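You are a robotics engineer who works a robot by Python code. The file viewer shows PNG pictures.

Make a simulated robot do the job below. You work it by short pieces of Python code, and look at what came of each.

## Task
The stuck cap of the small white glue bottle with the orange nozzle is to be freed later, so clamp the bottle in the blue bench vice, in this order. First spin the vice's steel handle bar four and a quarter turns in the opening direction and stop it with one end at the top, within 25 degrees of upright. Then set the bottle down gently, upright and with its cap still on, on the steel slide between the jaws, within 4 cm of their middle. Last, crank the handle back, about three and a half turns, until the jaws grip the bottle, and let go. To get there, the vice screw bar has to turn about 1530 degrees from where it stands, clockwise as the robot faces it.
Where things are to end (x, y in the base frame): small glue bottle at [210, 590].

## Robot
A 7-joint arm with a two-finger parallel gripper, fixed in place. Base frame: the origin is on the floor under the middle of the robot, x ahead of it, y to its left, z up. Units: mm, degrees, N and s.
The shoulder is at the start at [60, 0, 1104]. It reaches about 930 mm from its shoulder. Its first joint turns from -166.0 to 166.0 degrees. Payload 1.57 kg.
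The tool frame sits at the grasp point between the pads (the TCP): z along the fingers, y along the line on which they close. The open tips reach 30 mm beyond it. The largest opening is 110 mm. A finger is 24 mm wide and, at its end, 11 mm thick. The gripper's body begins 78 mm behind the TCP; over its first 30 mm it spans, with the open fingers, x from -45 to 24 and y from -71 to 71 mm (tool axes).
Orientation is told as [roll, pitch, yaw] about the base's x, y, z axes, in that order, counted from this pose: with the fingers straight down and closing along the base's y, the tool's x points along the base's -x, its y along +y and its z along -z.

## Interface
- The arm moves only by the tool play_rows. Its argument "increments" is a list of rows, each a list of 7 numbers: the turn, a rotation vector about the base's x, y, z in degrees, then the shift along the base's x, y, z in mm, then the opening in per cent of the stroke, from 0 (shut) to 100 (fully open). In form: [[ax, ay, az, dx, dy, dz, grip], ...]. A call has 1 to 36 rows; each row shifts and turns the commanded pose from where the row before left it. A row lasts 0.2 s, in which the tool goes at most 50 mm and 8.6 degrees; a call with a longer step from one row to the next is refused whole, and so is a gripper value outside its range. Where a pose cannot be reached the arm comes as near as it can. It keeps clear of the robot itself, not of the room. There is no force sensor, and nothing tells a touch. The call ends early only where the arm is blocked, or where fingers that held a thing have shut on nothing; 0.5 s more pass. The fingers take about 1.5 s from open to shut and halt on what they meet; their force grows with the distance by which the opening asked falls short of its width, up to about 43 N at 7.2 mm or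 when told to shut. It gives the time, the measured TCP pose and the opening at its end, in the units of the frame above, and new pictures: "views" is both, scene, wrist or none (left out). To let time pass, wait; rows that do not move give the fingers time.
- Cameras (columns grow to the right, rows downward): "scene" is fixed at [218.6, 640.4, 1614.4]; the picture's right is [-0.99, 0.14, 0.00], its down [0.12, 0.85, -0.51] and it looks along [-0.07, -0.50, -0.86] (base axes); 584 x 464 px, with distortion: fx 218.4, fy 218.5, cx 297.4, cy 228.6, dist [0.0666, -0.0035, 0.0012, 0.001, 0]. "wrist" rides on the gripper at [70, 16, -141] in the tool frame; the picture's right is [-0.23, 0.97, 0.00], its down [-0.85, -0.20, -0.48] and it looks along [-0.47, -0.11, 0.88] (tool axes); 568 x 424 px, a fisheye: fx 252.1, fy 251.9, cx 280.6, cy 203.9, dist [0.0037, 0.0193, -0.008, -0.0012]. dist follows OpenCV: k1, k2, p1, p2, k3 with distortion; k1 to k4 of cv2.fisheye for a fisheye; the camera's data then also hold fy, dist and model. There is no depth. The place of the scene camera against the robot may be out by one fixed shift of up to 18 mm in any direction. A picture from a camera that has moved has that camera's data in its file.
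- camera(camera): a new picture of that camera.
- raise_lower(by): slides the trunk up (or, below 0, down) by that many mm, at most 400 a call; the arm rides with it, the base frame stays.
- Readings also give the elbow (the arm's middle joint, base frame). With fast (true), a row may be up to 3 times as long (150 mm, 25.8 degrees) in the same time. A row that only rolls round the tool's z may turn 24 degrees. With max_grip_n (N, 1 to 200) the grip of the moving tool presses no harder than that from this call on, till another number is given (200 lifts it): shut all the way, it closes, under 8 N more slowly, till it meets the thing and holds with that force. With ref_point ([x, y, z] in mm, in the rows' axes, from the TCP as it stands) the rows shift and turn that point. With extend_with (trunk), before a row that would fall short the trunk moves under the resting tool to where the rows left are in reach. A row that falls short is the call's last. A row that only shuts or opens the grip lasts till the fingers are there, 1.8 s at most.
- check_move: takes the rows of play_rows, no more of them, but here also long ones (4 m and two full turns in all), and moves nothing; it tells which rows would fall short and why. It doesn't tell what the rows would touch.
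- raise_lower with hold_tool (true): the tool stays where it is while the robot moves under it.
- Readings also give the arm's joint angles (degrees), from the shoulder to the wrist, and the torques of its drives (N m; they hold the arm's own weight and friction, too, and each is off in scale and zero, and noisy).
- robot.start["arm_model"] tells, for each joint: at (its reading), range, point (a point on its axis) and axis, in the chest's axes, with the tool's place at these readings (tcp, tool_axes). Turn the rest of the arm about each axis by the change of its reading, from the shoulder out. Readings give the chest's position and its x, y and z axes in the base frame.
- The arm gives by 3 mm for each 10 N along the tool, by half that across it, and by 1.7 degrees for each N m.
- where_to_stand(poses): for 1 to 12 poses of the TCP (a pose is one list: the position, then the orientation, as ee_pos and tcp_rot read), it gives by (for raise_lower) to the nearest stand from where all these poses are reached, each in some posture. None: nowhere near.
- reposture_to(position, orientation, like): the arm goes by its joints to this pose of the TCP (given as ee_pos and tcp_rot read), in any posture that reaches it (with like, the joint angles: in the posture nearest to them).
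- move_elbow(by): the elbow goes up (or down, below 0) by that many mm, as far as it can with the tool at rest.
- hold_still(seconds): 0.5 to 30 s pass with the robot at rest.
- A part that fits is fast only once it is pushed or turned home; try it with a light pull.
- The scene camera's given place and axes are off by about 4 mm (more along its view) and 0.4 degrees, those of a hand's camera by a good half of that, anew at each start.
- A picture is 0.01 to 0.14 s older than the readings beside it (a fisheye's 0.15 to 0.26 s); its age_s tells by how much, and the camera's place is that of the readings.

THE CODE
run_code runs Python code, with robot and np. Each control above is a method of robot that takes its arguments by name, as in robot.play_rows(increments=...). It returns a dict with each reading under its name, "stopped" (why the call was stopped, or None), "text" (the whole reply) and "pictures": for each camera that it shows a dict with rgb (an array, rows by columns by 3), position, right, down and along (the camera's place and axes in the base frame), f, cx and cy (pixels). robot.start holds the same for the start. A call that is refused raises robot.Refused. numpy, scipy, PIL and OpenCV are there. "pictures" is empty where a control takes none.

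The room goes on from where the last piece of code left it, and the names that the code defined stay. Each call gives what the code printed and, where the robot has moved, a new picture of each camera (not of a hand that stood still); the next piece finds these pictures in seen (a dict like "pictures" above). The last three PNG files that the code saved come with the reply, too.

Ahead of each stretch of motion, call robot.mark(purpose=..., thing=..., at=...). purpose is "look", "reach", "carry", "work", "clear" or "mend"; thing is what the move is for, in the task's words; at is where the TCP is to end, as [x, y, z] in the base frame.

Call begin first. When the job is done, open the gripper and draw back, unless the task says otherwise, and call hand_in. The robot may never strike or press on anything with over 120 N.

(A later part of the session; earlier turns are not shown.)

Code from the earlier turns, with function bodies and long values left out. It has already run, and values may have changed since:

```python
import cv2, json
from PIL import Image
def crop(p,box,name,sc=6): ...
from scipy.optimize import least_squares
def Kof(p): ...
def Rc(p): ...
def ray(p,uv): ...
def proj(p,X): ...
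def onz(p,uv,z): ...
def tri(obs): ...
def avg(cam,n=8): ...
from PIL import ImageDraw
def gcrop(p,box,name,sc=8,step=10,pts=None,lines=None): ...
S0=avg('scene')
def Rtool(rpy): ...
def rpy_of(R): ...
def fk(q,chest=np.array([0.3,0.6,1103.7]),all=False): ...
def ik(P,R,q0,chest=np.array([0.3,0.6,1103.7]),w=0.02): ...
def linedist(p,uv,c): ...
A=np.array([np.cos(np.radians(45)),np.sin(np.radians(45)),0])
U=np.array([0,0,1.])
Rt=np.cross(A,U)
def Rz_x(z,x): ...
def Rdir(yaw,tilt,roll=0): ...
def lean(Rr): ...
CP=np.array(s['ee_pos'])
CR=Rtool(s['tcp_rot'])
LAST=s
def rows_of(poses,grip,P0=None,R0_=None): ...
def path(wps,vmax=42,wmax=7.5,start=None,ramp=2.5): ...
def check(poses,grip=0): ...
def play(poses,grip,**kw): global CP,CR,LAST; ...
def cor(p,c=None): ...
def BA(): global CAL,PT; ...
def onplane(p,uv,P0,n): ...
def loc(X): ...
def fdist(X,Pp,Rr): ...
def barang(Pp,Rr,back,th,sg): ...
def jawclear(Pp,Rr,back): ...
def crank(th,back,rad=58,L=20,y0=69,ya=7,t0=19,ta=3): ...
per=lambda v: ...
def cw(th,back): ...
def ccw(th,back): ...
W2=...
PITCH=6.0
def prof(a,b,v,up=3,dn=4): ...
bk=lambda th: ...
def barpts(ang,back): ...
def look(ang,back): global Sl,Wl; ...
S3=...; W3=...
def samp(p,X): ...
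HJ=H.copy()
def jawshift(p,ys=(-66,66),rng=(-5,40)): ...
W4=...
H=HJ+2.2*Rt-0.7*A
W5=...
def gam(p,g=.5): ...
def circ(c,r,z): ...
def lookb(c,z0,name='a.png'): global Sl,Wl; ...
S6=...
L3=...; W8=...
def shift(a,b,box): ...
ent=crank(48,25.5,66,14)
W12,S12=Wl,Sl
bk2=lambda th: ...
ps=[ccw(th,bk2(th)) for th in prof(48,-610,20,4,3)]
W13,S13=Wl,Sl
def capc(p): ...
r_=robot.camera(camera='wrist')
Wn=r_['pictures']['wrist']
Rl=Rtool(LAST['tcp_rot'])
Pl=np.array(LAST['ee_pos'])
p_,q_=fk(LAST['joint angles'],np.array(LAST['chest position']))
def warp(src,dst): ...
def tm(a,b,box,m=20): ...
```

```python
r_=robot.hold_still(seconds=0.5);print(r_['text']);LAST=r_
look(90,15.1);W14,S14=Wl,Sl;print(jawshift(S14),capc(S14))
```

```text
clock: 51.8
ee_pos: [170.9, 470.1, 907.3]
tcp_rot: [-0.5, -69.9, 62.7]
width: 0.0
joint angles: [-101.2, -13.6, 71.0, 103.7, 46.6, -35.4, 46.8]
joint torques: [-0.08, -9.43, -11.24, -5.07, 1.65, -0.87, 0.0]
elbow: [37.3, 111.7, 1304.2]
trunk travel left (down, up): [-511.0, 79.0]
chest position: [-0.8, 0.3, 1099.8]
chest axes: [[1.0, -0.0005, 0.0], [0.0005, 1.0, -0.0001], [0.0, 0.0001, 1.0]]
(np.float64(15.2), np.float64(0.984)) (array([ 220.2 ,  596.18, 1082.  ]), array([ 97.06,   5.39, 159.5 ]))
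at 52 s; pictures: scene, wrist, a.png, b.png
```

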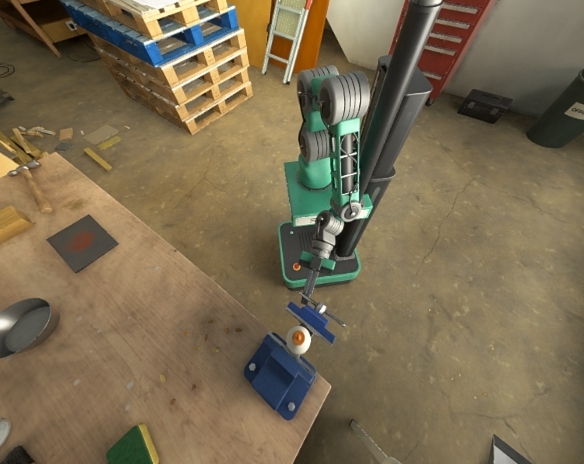

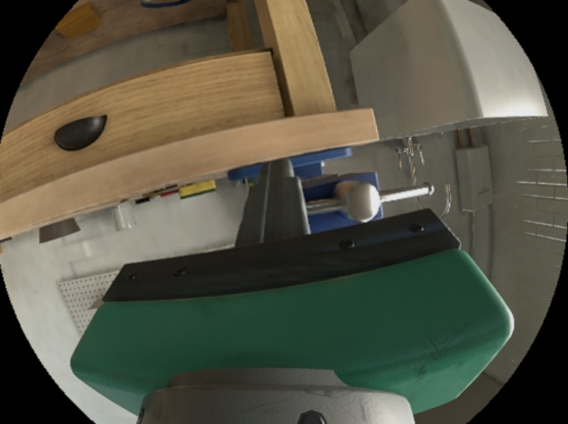

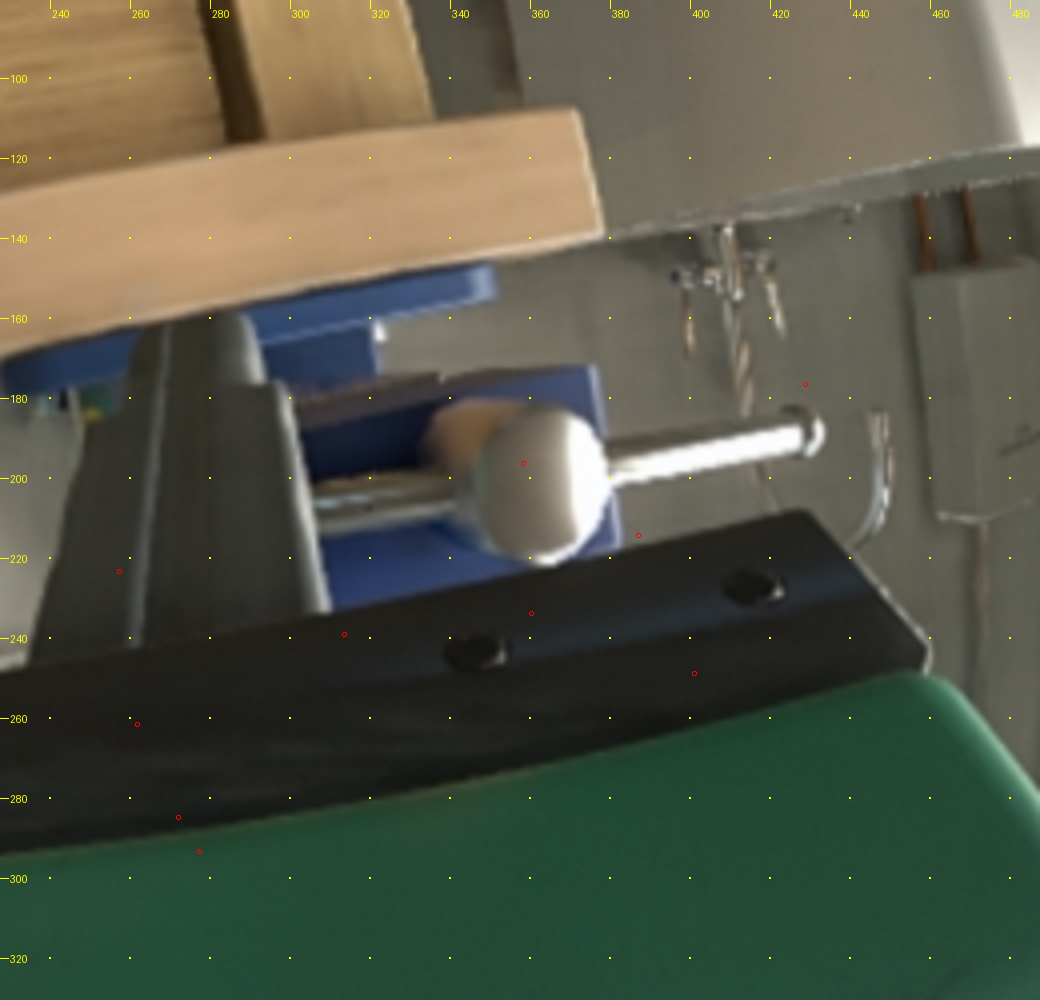

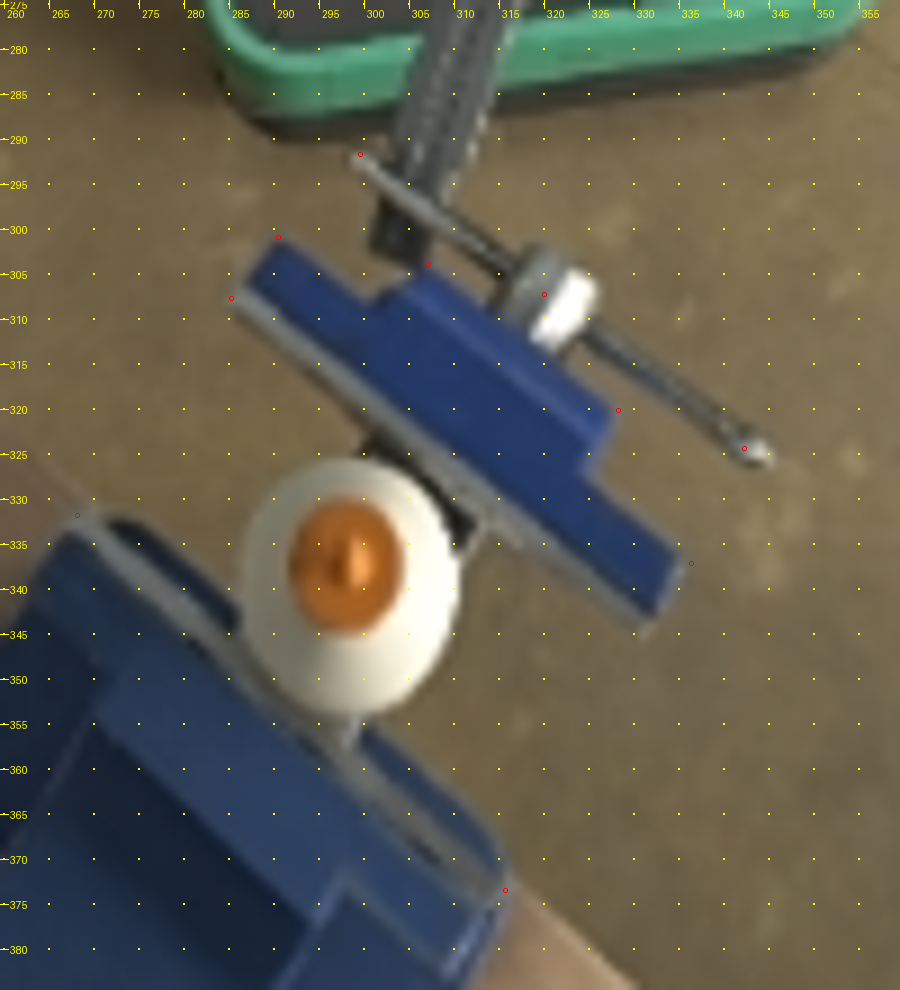

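```python
def rect(p,z,a0,a1,y0,y1,res=.25):
    aa,yy=np.meshgrid(np.arange(a0,a1,res),np.arange(y0,y1,res));X=H*[1,1,0]+aa.reshape(-1,1)*A+yy.reshape(-1,1)*Rt+z*U
    return samp(p,X).reshape(*aa.shape,3)
ims=[]
for p,b in [(S0,0),(S6,25.5),(W8,25.5)]:
    im=rect(p,1003,30,150,-85,85,.25);I=Image.fromarray(np.clip(im*1.4,0,255).astype(np.uint8));d=ImageDraw.Draw(I)
    for a in range(30,150,5):
        x=(a-30)*4;d.line([x,0,x,8],fill=(255,255,0))
        if a%10==0:d.text((x-5,10),str(a),fill=(255,255,0))
        for y in (100,220,460,580):d.point([x,y],fill=(255,0,0))
    ims.append(np.array(I))
Image.fromarray(np.hstack(ims)).save('a.png')
for n,p,b in [('S0',S0,0),('S3',S3,6),('S6',S6,25.6),('W8',W8,25.6)]:
    for ys in [(-66,-40),(40,66)]:
        im=rect(p,1003,30,150,*ys,.25).mean(0);aa=np.arange(30,150,.25);g=np.gradient(im.mean(1))
        from scipy.signal import find_peaks
        k=find_peaks(np.abs(g),height=.6)[0]
        print(n,ys,[(float(aa[i]+(b if aa[i]<100 else 0)),round(float(g[i]),1)) for i in k])
```

```text
S0 (-66, -40) [(47.75, 0.6), (51.25, -3.3), (65.75, -1.2), (69.0, 3.8), (77.5, 0.6), (120.0, -3.1), (126.25, 2.5), (132.25, -2.4), (134.5, 1.6), (137.0, -1.5), (148.5, 1.2)]
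S0 (40, 66) [(51.0, -3.5), (65.0, -1.2), (68.75, 5.1), (74.25, -3.3), (77.75, 2.2), (120.25, -3.2), (126.5, 5.5), (132.5, -2.2), (136.75, -1.6)]
S3 (-66, -40) [(51.25, -3.2), (65.75, -1.2), (69.0, 3.8), (75.5, 1.2), (78.25, -0.9), (120.0, -3.0), (126.5, 2.4), (132.25, -2.2), (134.5, 1.5), (137.0, -1.5), (148.5, 1.2)]
S3 (40, 66) [(47.25, 0.7), (51.0, -3.3), (65.0, -1.3), (68.75, 5.1), (74.5, -3.1), (78.0, 2.0), (120.25, -3.3), (126.25, 5.6), (132.5, -2.2), (136.75, -1.5)]
S6 (-66, -40) [(65.6, -1.2), (68.85, 4.1), (120.0, -3.0), (126.25, 2.4), (132.25, -2.3), (134.5, 1.6), (137.0, -1.5), (148.5, 1.3)]
S6 (40, 66) [(64.85, -1.2), (68.6, 5.4), (74.6, -3.1), (78.35, 2.8), (120.25, -3.3), (126.5, 5.6), (132.5, -2.3), (136.75, -1.5)]
W8 (-66, -40) [(67.85, 15.9), (68.6, -0.9), (70.1, 0.7), (73.35, 3.7), (74.85, -0.7), (81.35, 0.7), (84.85, -0.7), (110.6, 0.7), (112.6, 1.0), (121.1, -2.8), (123.75, 1.5), (133.5, -1.5), (147.25, 3.6)]
W8 (40, 66) [(63.85, -0.6), (65.35, -6.3), (66.85, 15.1), (73.35, -4.7), (122.25, 3.2), (130.0, -3.6), (146.5, 4.8)]
at 52 s; pictures: a.png
```

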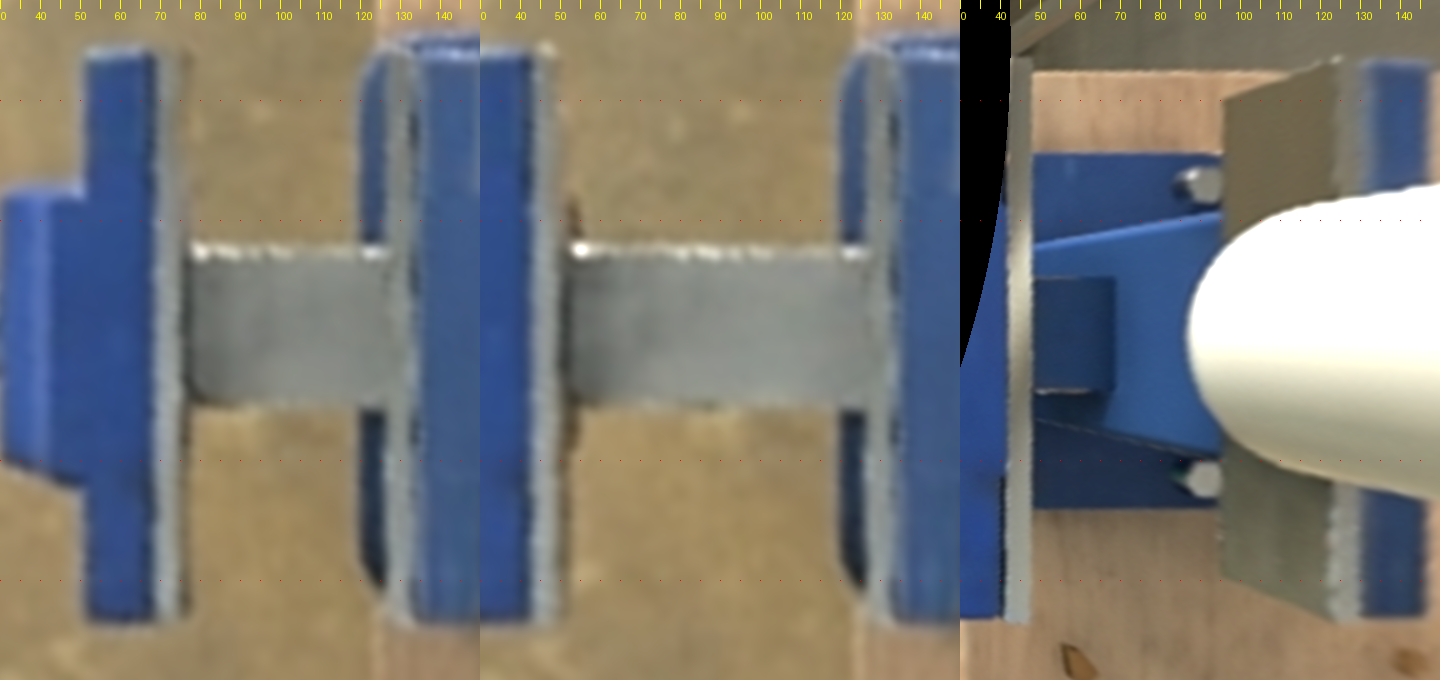

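```python
H=H+2.5*U
ths=prof(-610,-1218,20,3,7);ps=[ccw(th,bk2(th)) for th in ths];ps.append(ps[-1])
t=check(ps);print(len(ps),t)
if t.startswith('every'):
    robot.mark(purpose='work',thing="vice's steel handle bar",at=[float(v) for v in ps[-1][0]])
    play(ps,0);THN=-1218;look(-1242,4.8);W15,S15=Wl,Sl;T15=LAST;print(jawshift(S15),capc(S15))
```

```text
36 every row is in reach
clock: 59.3
ee_pos: [114.2, 543.9, 886.6]
tcp_rot: [-0.5, -68.8, 74.2]
width: 0.0
joint angles: [-98.6, 0.0, 63.3, 94.9, 31.2, -40.5, 30.9]
joint torques: [1.23, -11.21, -11.71, -5.53, 1.13, -0.59, -0.04]
elbow: [36.2, 153.1, 1292.8]
joints allow a turn about the tool's z of: [150.0, -210.0]
trunk travel left (down, up): [-511.0, 79.0]
chest position: [-1.0, 0.3, 1099.8]
chest axes: [[1.0, 0.0002, 0.0002], [-0.0002, 1.0, -0.0001], [-0.0002, 0.0001, 1.0]]
stopped None err [ 0.85  0.44 -0.08] [-0.02 -0.18  0.05]
(np.float64(5.0), np.float64(0.98)) (array([ 220.87,  598.58, 1082.  ]), array([ 99.24,   4.16, 157.  ]))
at 59 s; pictures: scene, wrist, a.png, b.png
```

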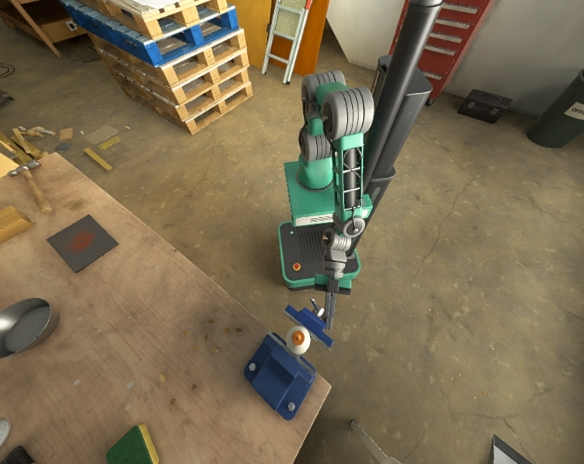

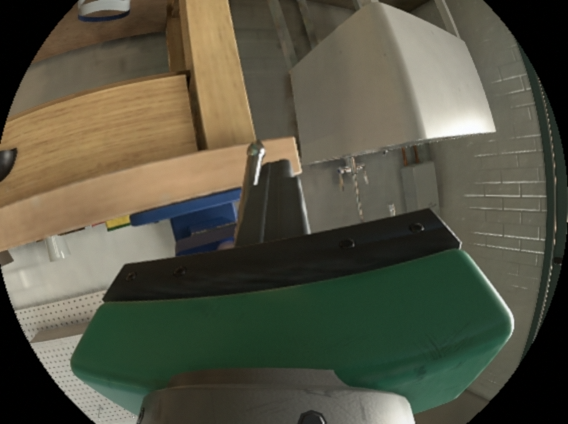

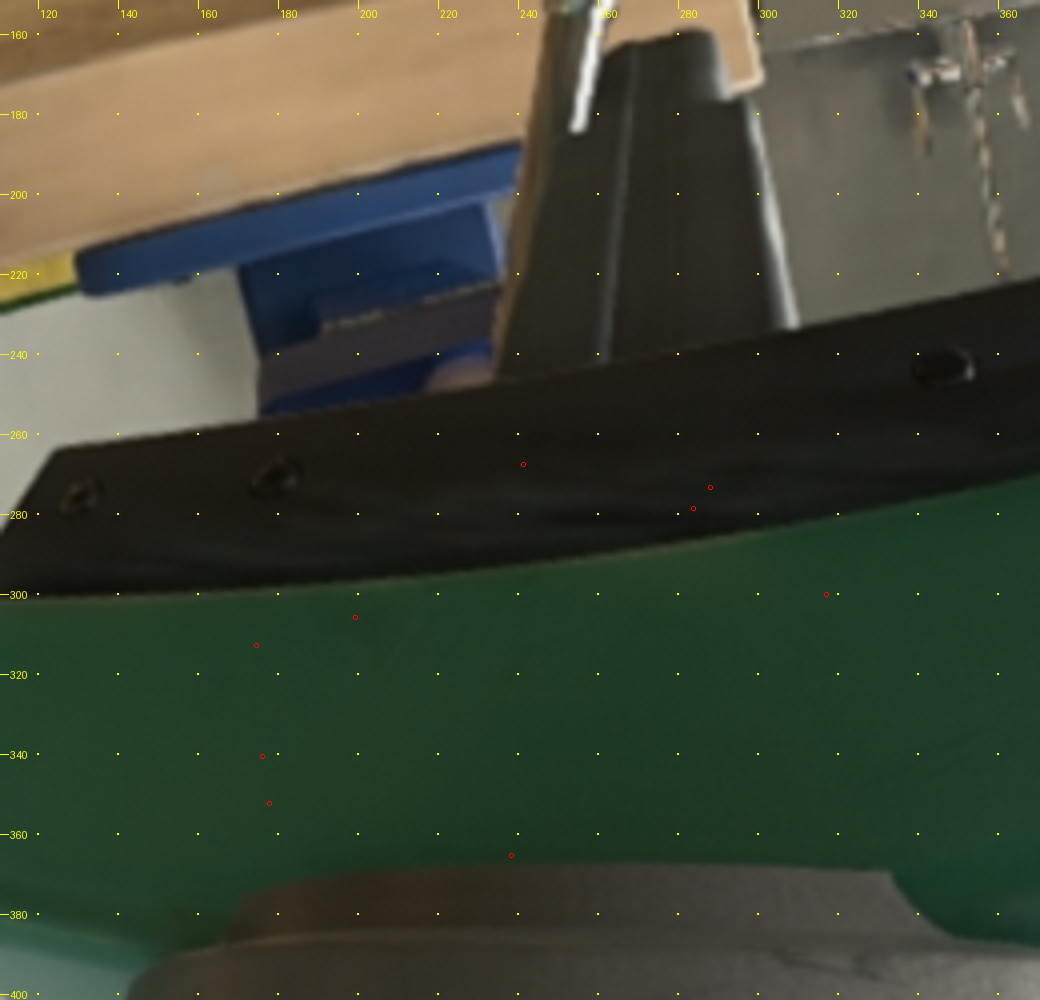

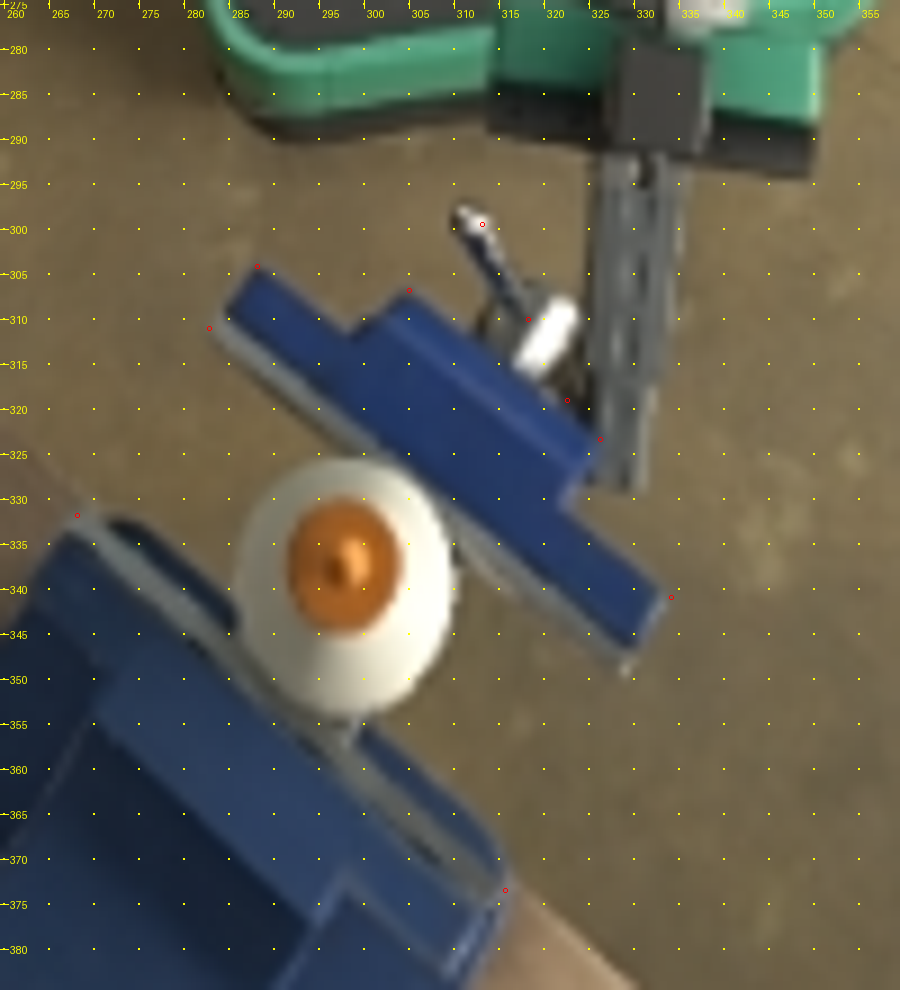

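```python
D=[([-14.5,-15.6,35.4,72.8,1.1,87.4,13.4],[0.27,-10.25,-13.09,-9.01,-0.05,0.09,-0.02]),
([-53.4,-38.0,50.6,99.3,-7.3,33.6,-4.6],[0.6,-6.25,-12.1,-9.38,-0.23,-0.79,0.03]),
([-97.1,-38.1,81.0,102.8,37.3,-29.6,31.5],[0.13,-5.96,-12.57,-7.22,1.24,-1.04,0.09]),
([-26.4,-0.4,48.7,78.2,-2.3,-1.7,-1.5],[-0.8,-14.81,-15.04,-8.77,0.04,-1.1,0.02]),
([-26.6,18.9,45.0,62.0,-2.1,-0.9,-1.4],[0.12,-18.71,-16.46,-8.83,-0.29,-1.05,0.04]),
([-92.3,-1.2,46.4,81.4,33.7,5.7,23.8],[-0.62,-14.3,-14.43,-8.43,0.88,-1.0,0.06]),
([-103.4,-25.3,66.6,112.6,45.8,-32.4,42.4],[-0.55,-7.25,-11.83,-6.06,1.5,-1.0,0.08]),
([-101.2,-13.6,71.0,103.7,46.6,-35.4,46.8],[-0.08,-9.43,-11.24,-5.07,1.65,-0.87,0.0])]
def greg(q):
    p,r,pts,ax=fk(q,all=True);cs=[(pts[2],1),(pts[3],2),(pts[4],3),(pts[5],4),(p,6)]
    return np.array([[ax[j]@np.cross((c-pts[j])/1000,[0,0,9.81]) if j<=k else 0 for c,k in cs] for j in range(7)])
Gm=np.vstack([greg(q) for q,_ in D]);ms=np.linalg.lstsq(Gm,np.concatenate([t for _,t in D]),rcond=None)[0]
res=(np.concatenate([t for _,t in D])-Gm@ms).reshape(-1,7);print(ms,res.std(0))
def force(r):
    q=r['joint angles'];p,R_,pts,ax=fk(q,all=True);c=p+8*R_[:,2];J=np.cross(ax,(c-pts)/1000);w=1/np.array([.5,.5,.4,.4,.2,.15,.1])
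    F=np.linalg.lstsq(J*w[:,None],(np.array(r['joint torques'])-greg(q)@ms)*w,rcond=None)[0];return np.array([F@A,F@Rt,F@U])
print('now',force(T15))
def step(d,n=3):
    global THN,CP,CR,LAST,Sl
    ps=[ccw(th,bk2(th)) for th in np.linspace(THN,THN-d,n+1)[1:]]
    robot.mark(purpose='work',thing="vice's steel handle bar",at=[float(v) for v in ps[-1][0]])
    r=robot.play_rows(increments=rows_of(ps,0));LAST=r;CP,CR=ps[-1];THN-=d;Sl=avg('scene',6);F=force(r)
    t=np.radians(THN-25);ft=-F[1]*np.cos(t)+F[2]*np.sin(t);e=np.array(r['ee_pos'])-CP
    print(THN,'stop',r['stopped'],'F',F,'tang',round(ft,1),'err',np.array([e@A,e@Rt,e@U]),'jaw',np.array(jawshift(Sl,rng=(-2,8))),'cap',capc(Sl)[1],r['joint torques']);return np.linalg.norm(F)
for i in range(4):
    if step(12)>7 or LAST['stopped']:break
look(THN-26,bk2(THN))
```

```text
[2.14 1.73 1.32 0.83 0.59] [0.46 0.29 0.32 0.21 0.12 0.04 0.04]
now [ 4.72 -0.97 -3.46]
-1230 stop None F [ 1.48 -1.18 -0.98] tang -1.1 err [ 0.89  0.21 -0.06] jaw [4.7  0.98] cap [ 99.26   4.06 157.  ] [-0.64, -11.86, -12.55, -5.57, 1.12, -0.96, -0.06]
-1242 stop None F [ 1.58  1.03 -1.59] tang 0.8 err [ 1.01 -1.4  -0.26] jaw [4.6  0.98] cap [ 99.32   4.05 157.  ] [0.39, -11.29, -11.13, -4.68, 1.44, -0.47, 0.13]
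-1254 stop None F [ 2.7   0.55 -1.99] tang -0.1 err [ 0.03 -1.35  0.26] jaw [4.3  0.98] cap [ 99.36   3.88 157.  ] [0.43, -10.88, -11.27, -4.85, 1.54, -0.46, 0.05]
-1266 stop None F [ 0.83  2.62 -0.87] tang 1.8 err [0.31 0.02 0.47] jaw [4.1  0.98] cap [ 99.41   3.95 157.  ] [1.47, -10.72, -10.3, -3.93, 1.68, -0.43, 0.06]
at 64 s; pictures: scene, wrist, a.png, b.png
```

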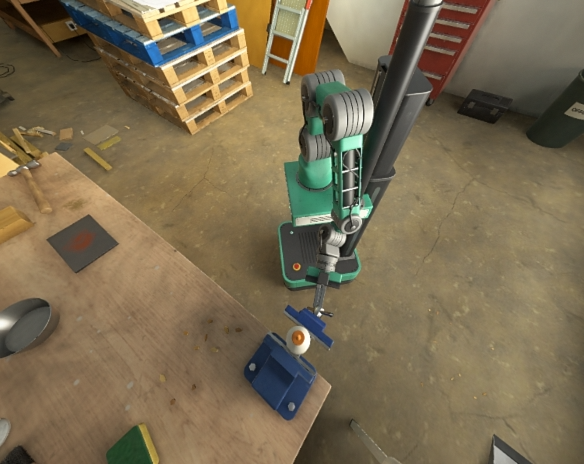

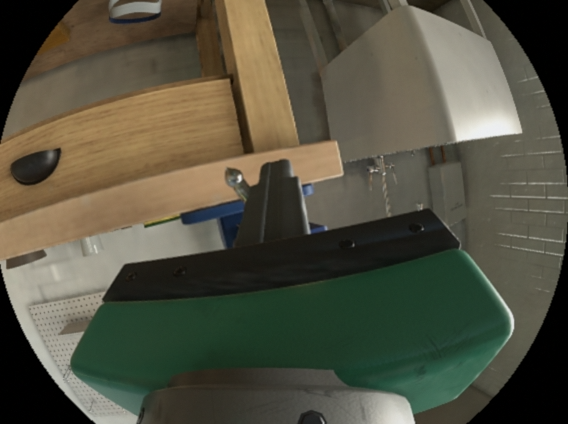

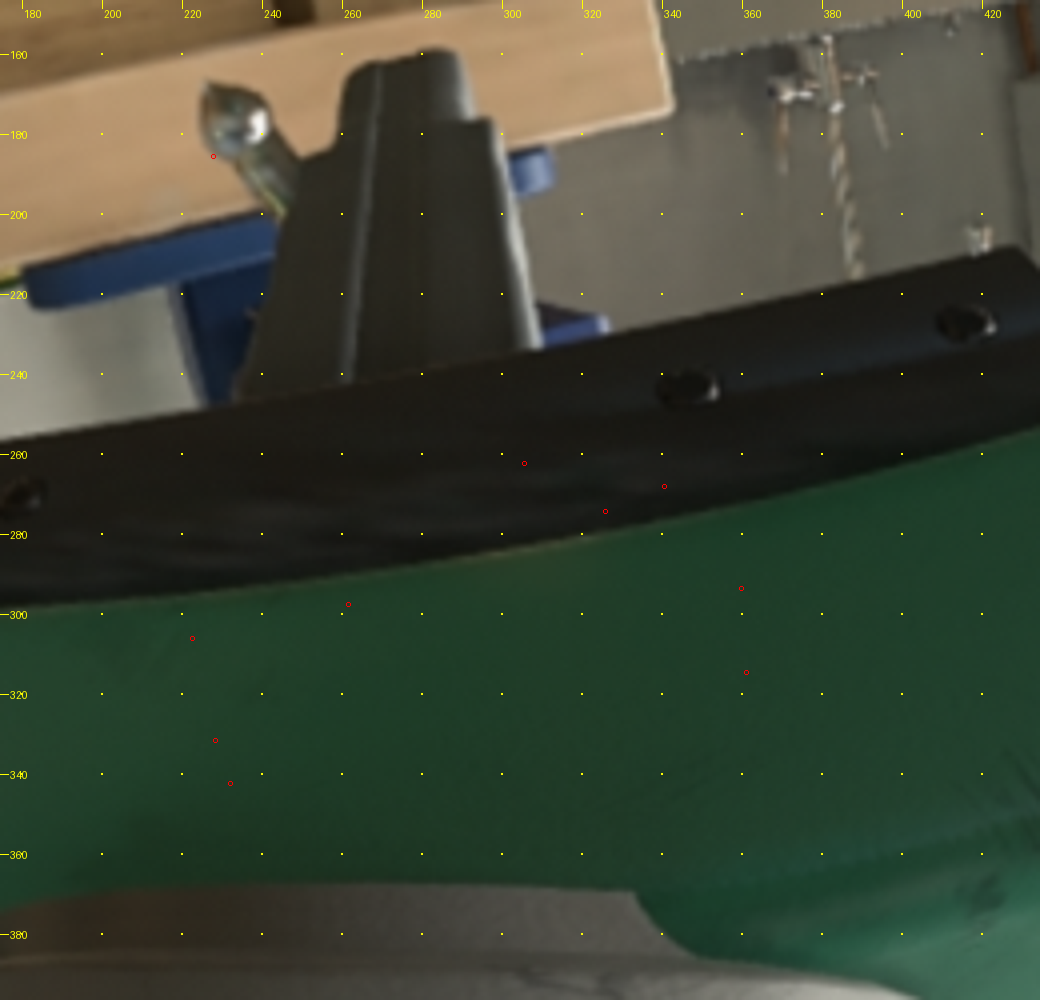

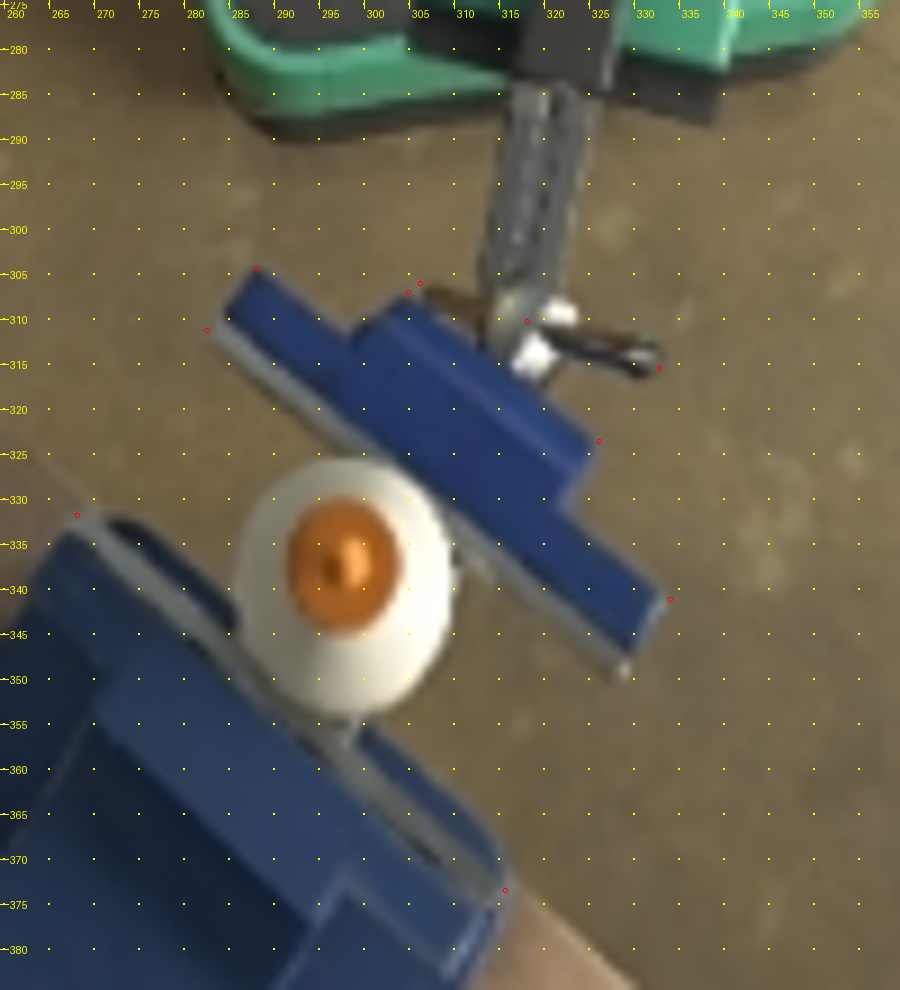

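```python
def jawshift(p,ys=(-66,66),rng=(-5,40),res=.02):
    G=np.array([HJ+a*A+y*Rt+80*U for a in np.arange(46,80,1.) for y in np.arange(ys[0],ys[1],2.) if abs(y)>42])
    ref=samp(S0,G);bs=np.arange(*rng,res)
    allv=samp(p,np.concatenate([G-b*A for b in bs])).reshape(len(bs),-1,3)
    n=lambda v:(v-v.mean(0))/np.linalg.norm(v-v.mean(0))
    c=[(n(v)*n(ref)).sum() for v in allv];i=np.argmax(c);return round(bs[i],2),round(c[i],3)
S16=Sl;print(jawshift(S15,rng=(-2,8)),jawshift(S16,rng=(-2,8)))
for i in range(3):
    if step(14)>7 or LAST['stopped']:break
look(THN-22,bk2(THN))
```

```text
(np.float64(4.96), np.float64(0.976)) (np.float64(4.06), np.float64(0.983))
-1280 stop None F [ 3.93  0.11 -1.94] tang -1.3 err [-0.52  0.08  1.45] jaw [3.82 0.98] cap [ 99.43   3.97 157.  ] [1.49, -10.59, -11.22, -4.98, 1.52, -0.72, 0.02]
-1294 stop None F [0.73 2.44 0.18] tang 1.4 err [ 0.37 -0.52  0.46] jaw [3.62 0.98] cap [ 99.49   3.87 157.  ] [1.16, -10.45, -10.46, -4.42, 1.98, -0.6, 0.14]
-1308 stop None F [5.13 8.4  1.8 ] tang 4.2 err [ 1.75 -5.47 -0.68] jaw [3.46 0.98] cap [ 99.5    3.74 157.  ] [5.14, -9.89, -11.13, -3.64, 3.8, 0.19, 0.08]
at 67 s; pictures: scene, wrist, a.png, b.png
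```

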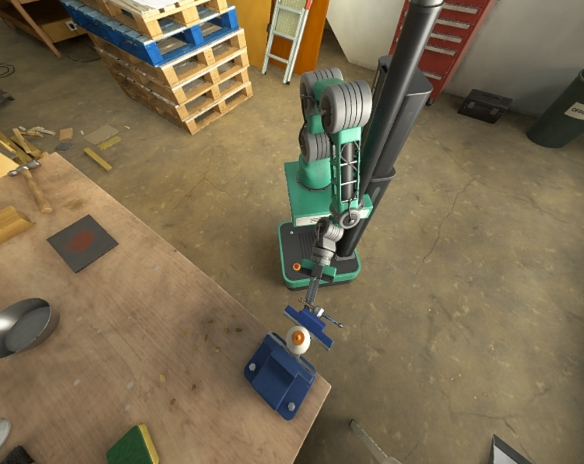

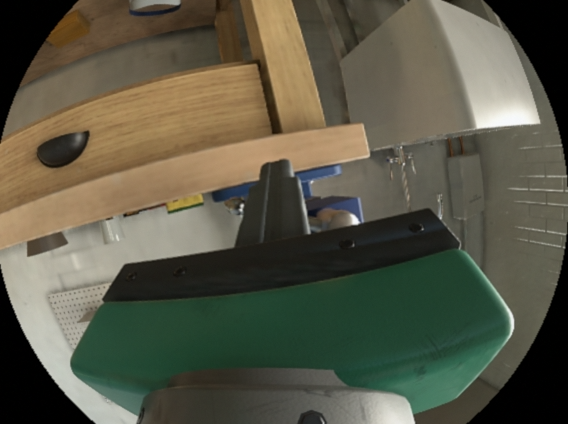

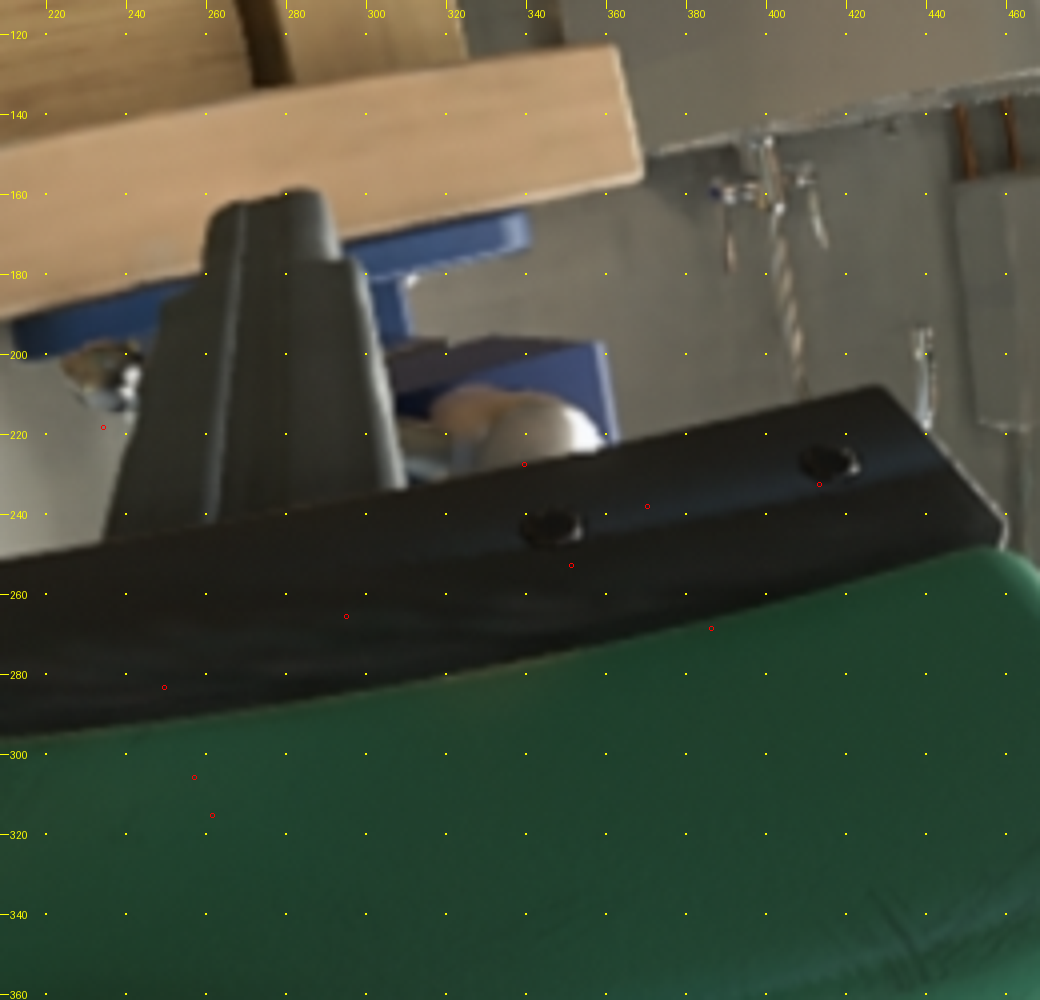

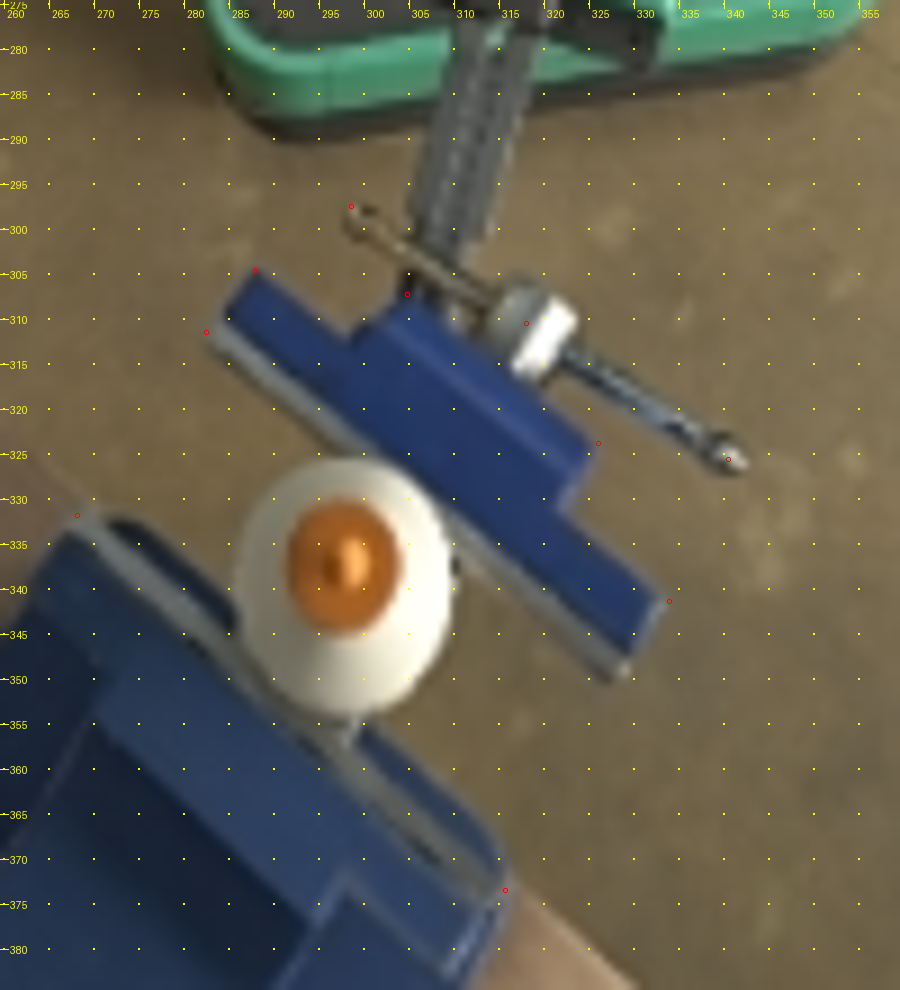

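```python
S17=avg('scene',12);W17=Wl
def bshift(p,ref):
    aa,yy=np.meshgrid(np.arange(-24,25,1.),np.arange(-24,25,1.));m=(aa**2+yy**2)<22**2
    G=np.array([L3(99+a,y,1075) for a,y in zip(aa[m],yy[m])]);n=lambda v:((v-v.mean(0))/v.std(0)).ravel();r0=n(samp(ref,G))
    return np.round(least_squares(lambda x:n(samp(p,G+x[0]*A+x[1]*Rt))-r0,[.05,.05],diff_step=1e-2,x_scale=.1).x,2)
print('bottle vs S15:',bshift(S14,S15),bshift(S16,S15),bshift(S17,S15))
step(8,3);S18=avg('scene',12);print(bshift(S18,S15))
look(THN-20,bk2(THN));W18=Wl
```

```text
bottle vs S15: [-0.38 -0.57] [0.06 0.13] [0.22 0.08]
-1316 stop None F [ 1.76 13.97  8.59] tang 10.7 err [-0.51 -6.27 -2.22] jaw [3.34 0.98] cap [ 99.52   3.77 157.  ] [6.01, -11.7, -11.72, -3.7, 5.68, 0.21, 0.15]
[0.26 0.09]
at 68 s; pictures: scene, wrist, a.png, b.png
```

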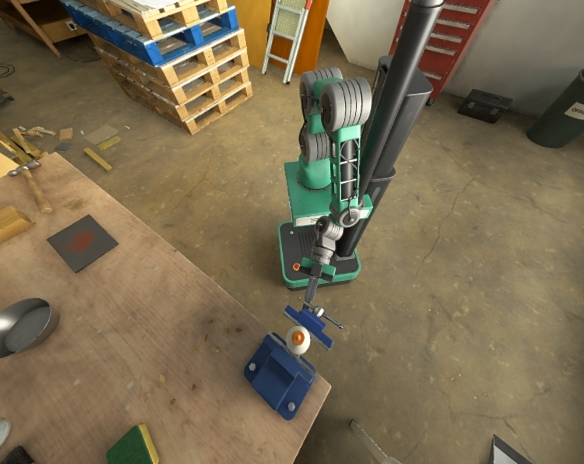

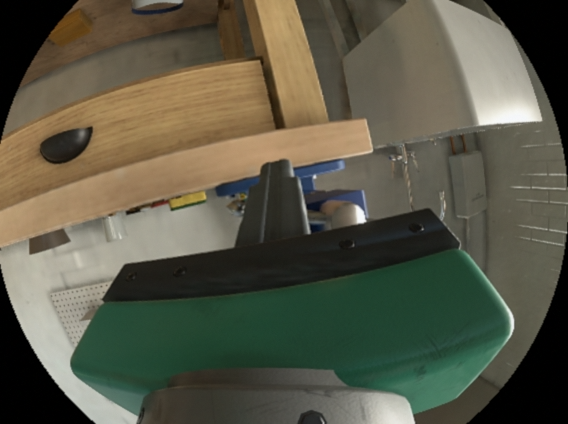

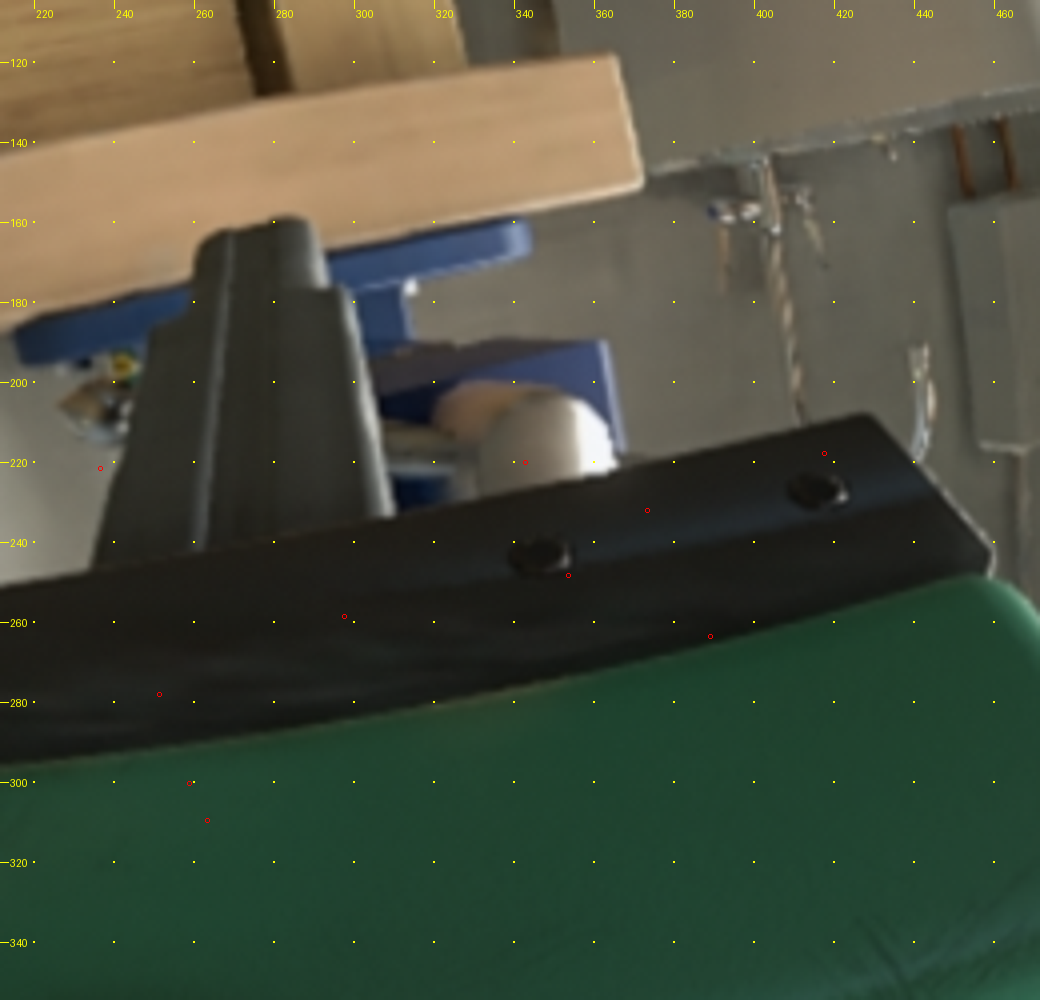

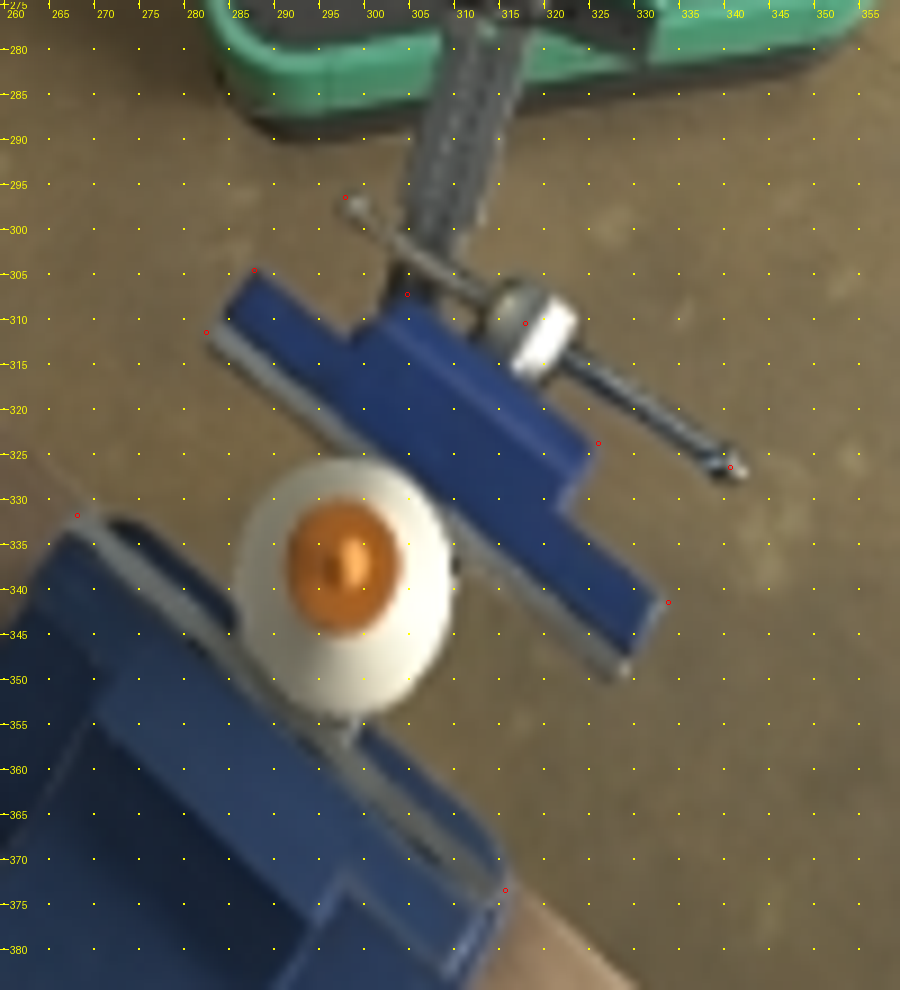

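```python
p1=CP-7*Rt-9*U;p2=p1-48*CR[:,2]
fin=(L3(-75,165,975),Rdir(55,32))
ps=[((CP+p1)/2,CR)];ps+=path([(p1,CR),(p2,CR),fin],vmax=22,ramp=3,start=ps[0]);t=check(ps);print(len(ps),t)
for p_,r_ in ps: print(loc(p_+30*r_[:,2]),round(fdist(np.array([H-3.4*A+x*(np.cos(np.radians(112))*U+np.sin(np.radians(112))*Rt) for x in range(15,80,2)]),p_,r_)[0].min(),1))
if t.startswith('every'):
    robot.mark(purpose='clear',thing="vice's steel handle bar",at=[float(v) for v in fin[0]])
    play(ps+[ps[-1]],[0]*8+[100]*(len(ps)-7))
    look(112,3.4);print(jawshift(Sl,rng=(-2,8)),bshift(Sl,S15),capc(Sl))
```

```text
12 would fall short: row 6 (row 6: the arm would meet the robot's body; short by 10.0 mm and 1.0 degrees; another posture of the arm reaches the last pose; with extend_with the robot looks for a place from which the rows are in reach)
[ 10.27  40.52 -42.57] -0.4
[  9.32  36.38 -46.99] 3.7
[ -3.88  37.26 -43.2 ] 7.9
[-22.16  44.23 -35.87] 11.7
[-36.82  55.97 -26.91] 27.7
[-47.47  71.26 -17.07] 43.4
[-54.56  88.11  -6.57] 58.0
[-57.87 105.98   4.1 ] 69.8
[-57.78 124.26  14.55] 82.0
[-54.92 142.53  24.57] 95.1
[-51.81 154.6   30.98] 104.2
[-49.95 160.58  34.1 ] 109.0
at 68 s; pictures: scene, wrist
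```

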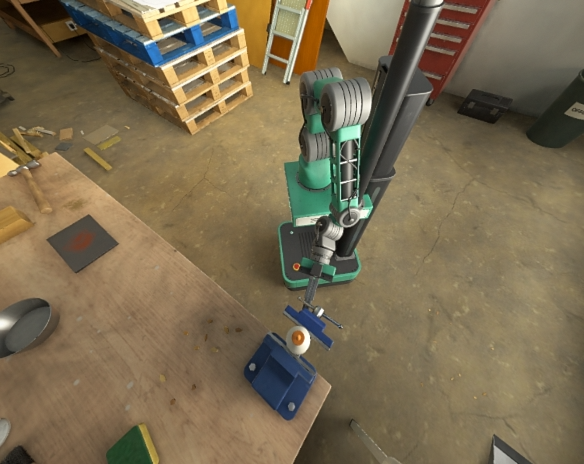

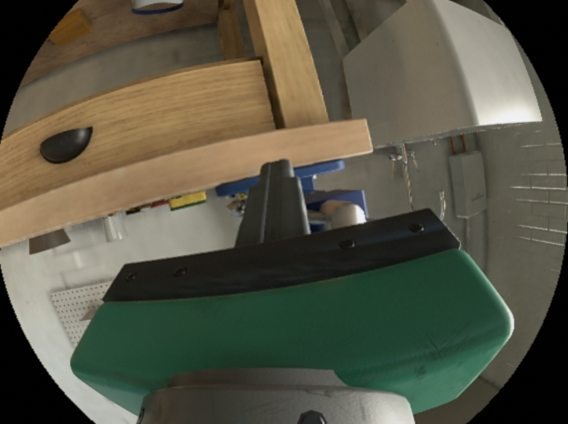

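```python
p1=CP-7*Rt-9*U;tip2=p1-16*CR[:,2];Rb=Rdir(63,27)
fin=(L3(-35,195,1015),Rdir(63,42))
ps=[((CP+p1)/2,CR)];ps+=path([(p1,CR),(tip2-30*Rb[:,2],Rb),(L3(-58,105,940),Rdir(63,35)),fin],vmax=22,ramp=3,start=ps[0]);t=check(ps);print(len(ps),t)
cl=[round(fdist(np.array([H-3.4*A+x*(np.cos(np.radians(112))*U+np.sin(np.radians(112))*Rt) for x in range(15,80,2)]),p_,r_)[0].min(),1) for p_,r_ in ps];print(np.array(cl))
if t.startswith('every') and min(cl[3:])>9:
    robot.mark(purpose='clear',thing="vice's steel handle bar",at=[float(v) for v in fin[0]])
    play(ps+[ps[-1]],[0]*8+[100]*(len(ps)-7))
    look(112,3.4);print(jawshift(Sl,rng=(-2,8)),bshift(Sl,S15),capc(Sl))
    c=proj(cor(Wl),L3(90,0,1010)).astype(int);cb=L3(98.5,0,0)[:2]
    gcrop(cor(Wl),(c[0]-90,c[1]-110,c[0]+90,c[1]+110),'a.png',5,20,lines=[circ(cb,28,941),circ(cb,28,1041)])
```

```text
14 every row is in reach
[ -0.4   3.7   7.8  10.9  24.8  34.5  43.4  55.2  70.3  87.2 105.  123.3 135.6 141.7]
clock: 71.7
ee_pos: [260.8, 369.0, 1014.1]
tcp_rot: [-0.3, -47.8, 63.6]
width: 109.7
joint angles: [-59.3, -37.9, 33.9, 133.3, -2.8, 2.9, -2.6]
joint torques: [-0.03, -3.14, -9.38, -9.14, -0.14, -0.96, 0.05]
elbow: [23.9, -58.6, 1382.5]
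joints allow a turn about the tool's z of: [170.0, -170.0]
trunk travel left (down, up): [-511.0, 79.0]
chest position: [-1.4, -0.2, 1099.0]
chest axes: [[1.0, 0.0, 0.0], [0.0, 1.0, -0.0001], [0.0, 0.0001, 1.0]]
stopped None err [-0.1   0.29 -0.9 ] [-0.27 -0.09  0.38]
(np.float64(3.34), np.float64(0.985)) [0.26 0.09] (array([ 220.72,  599.25, 1082.  ]), array([ 99.6 ,   3.58, 157.  ]))
at 72 s; pictures: scene, wrist, b.png, a.png
```

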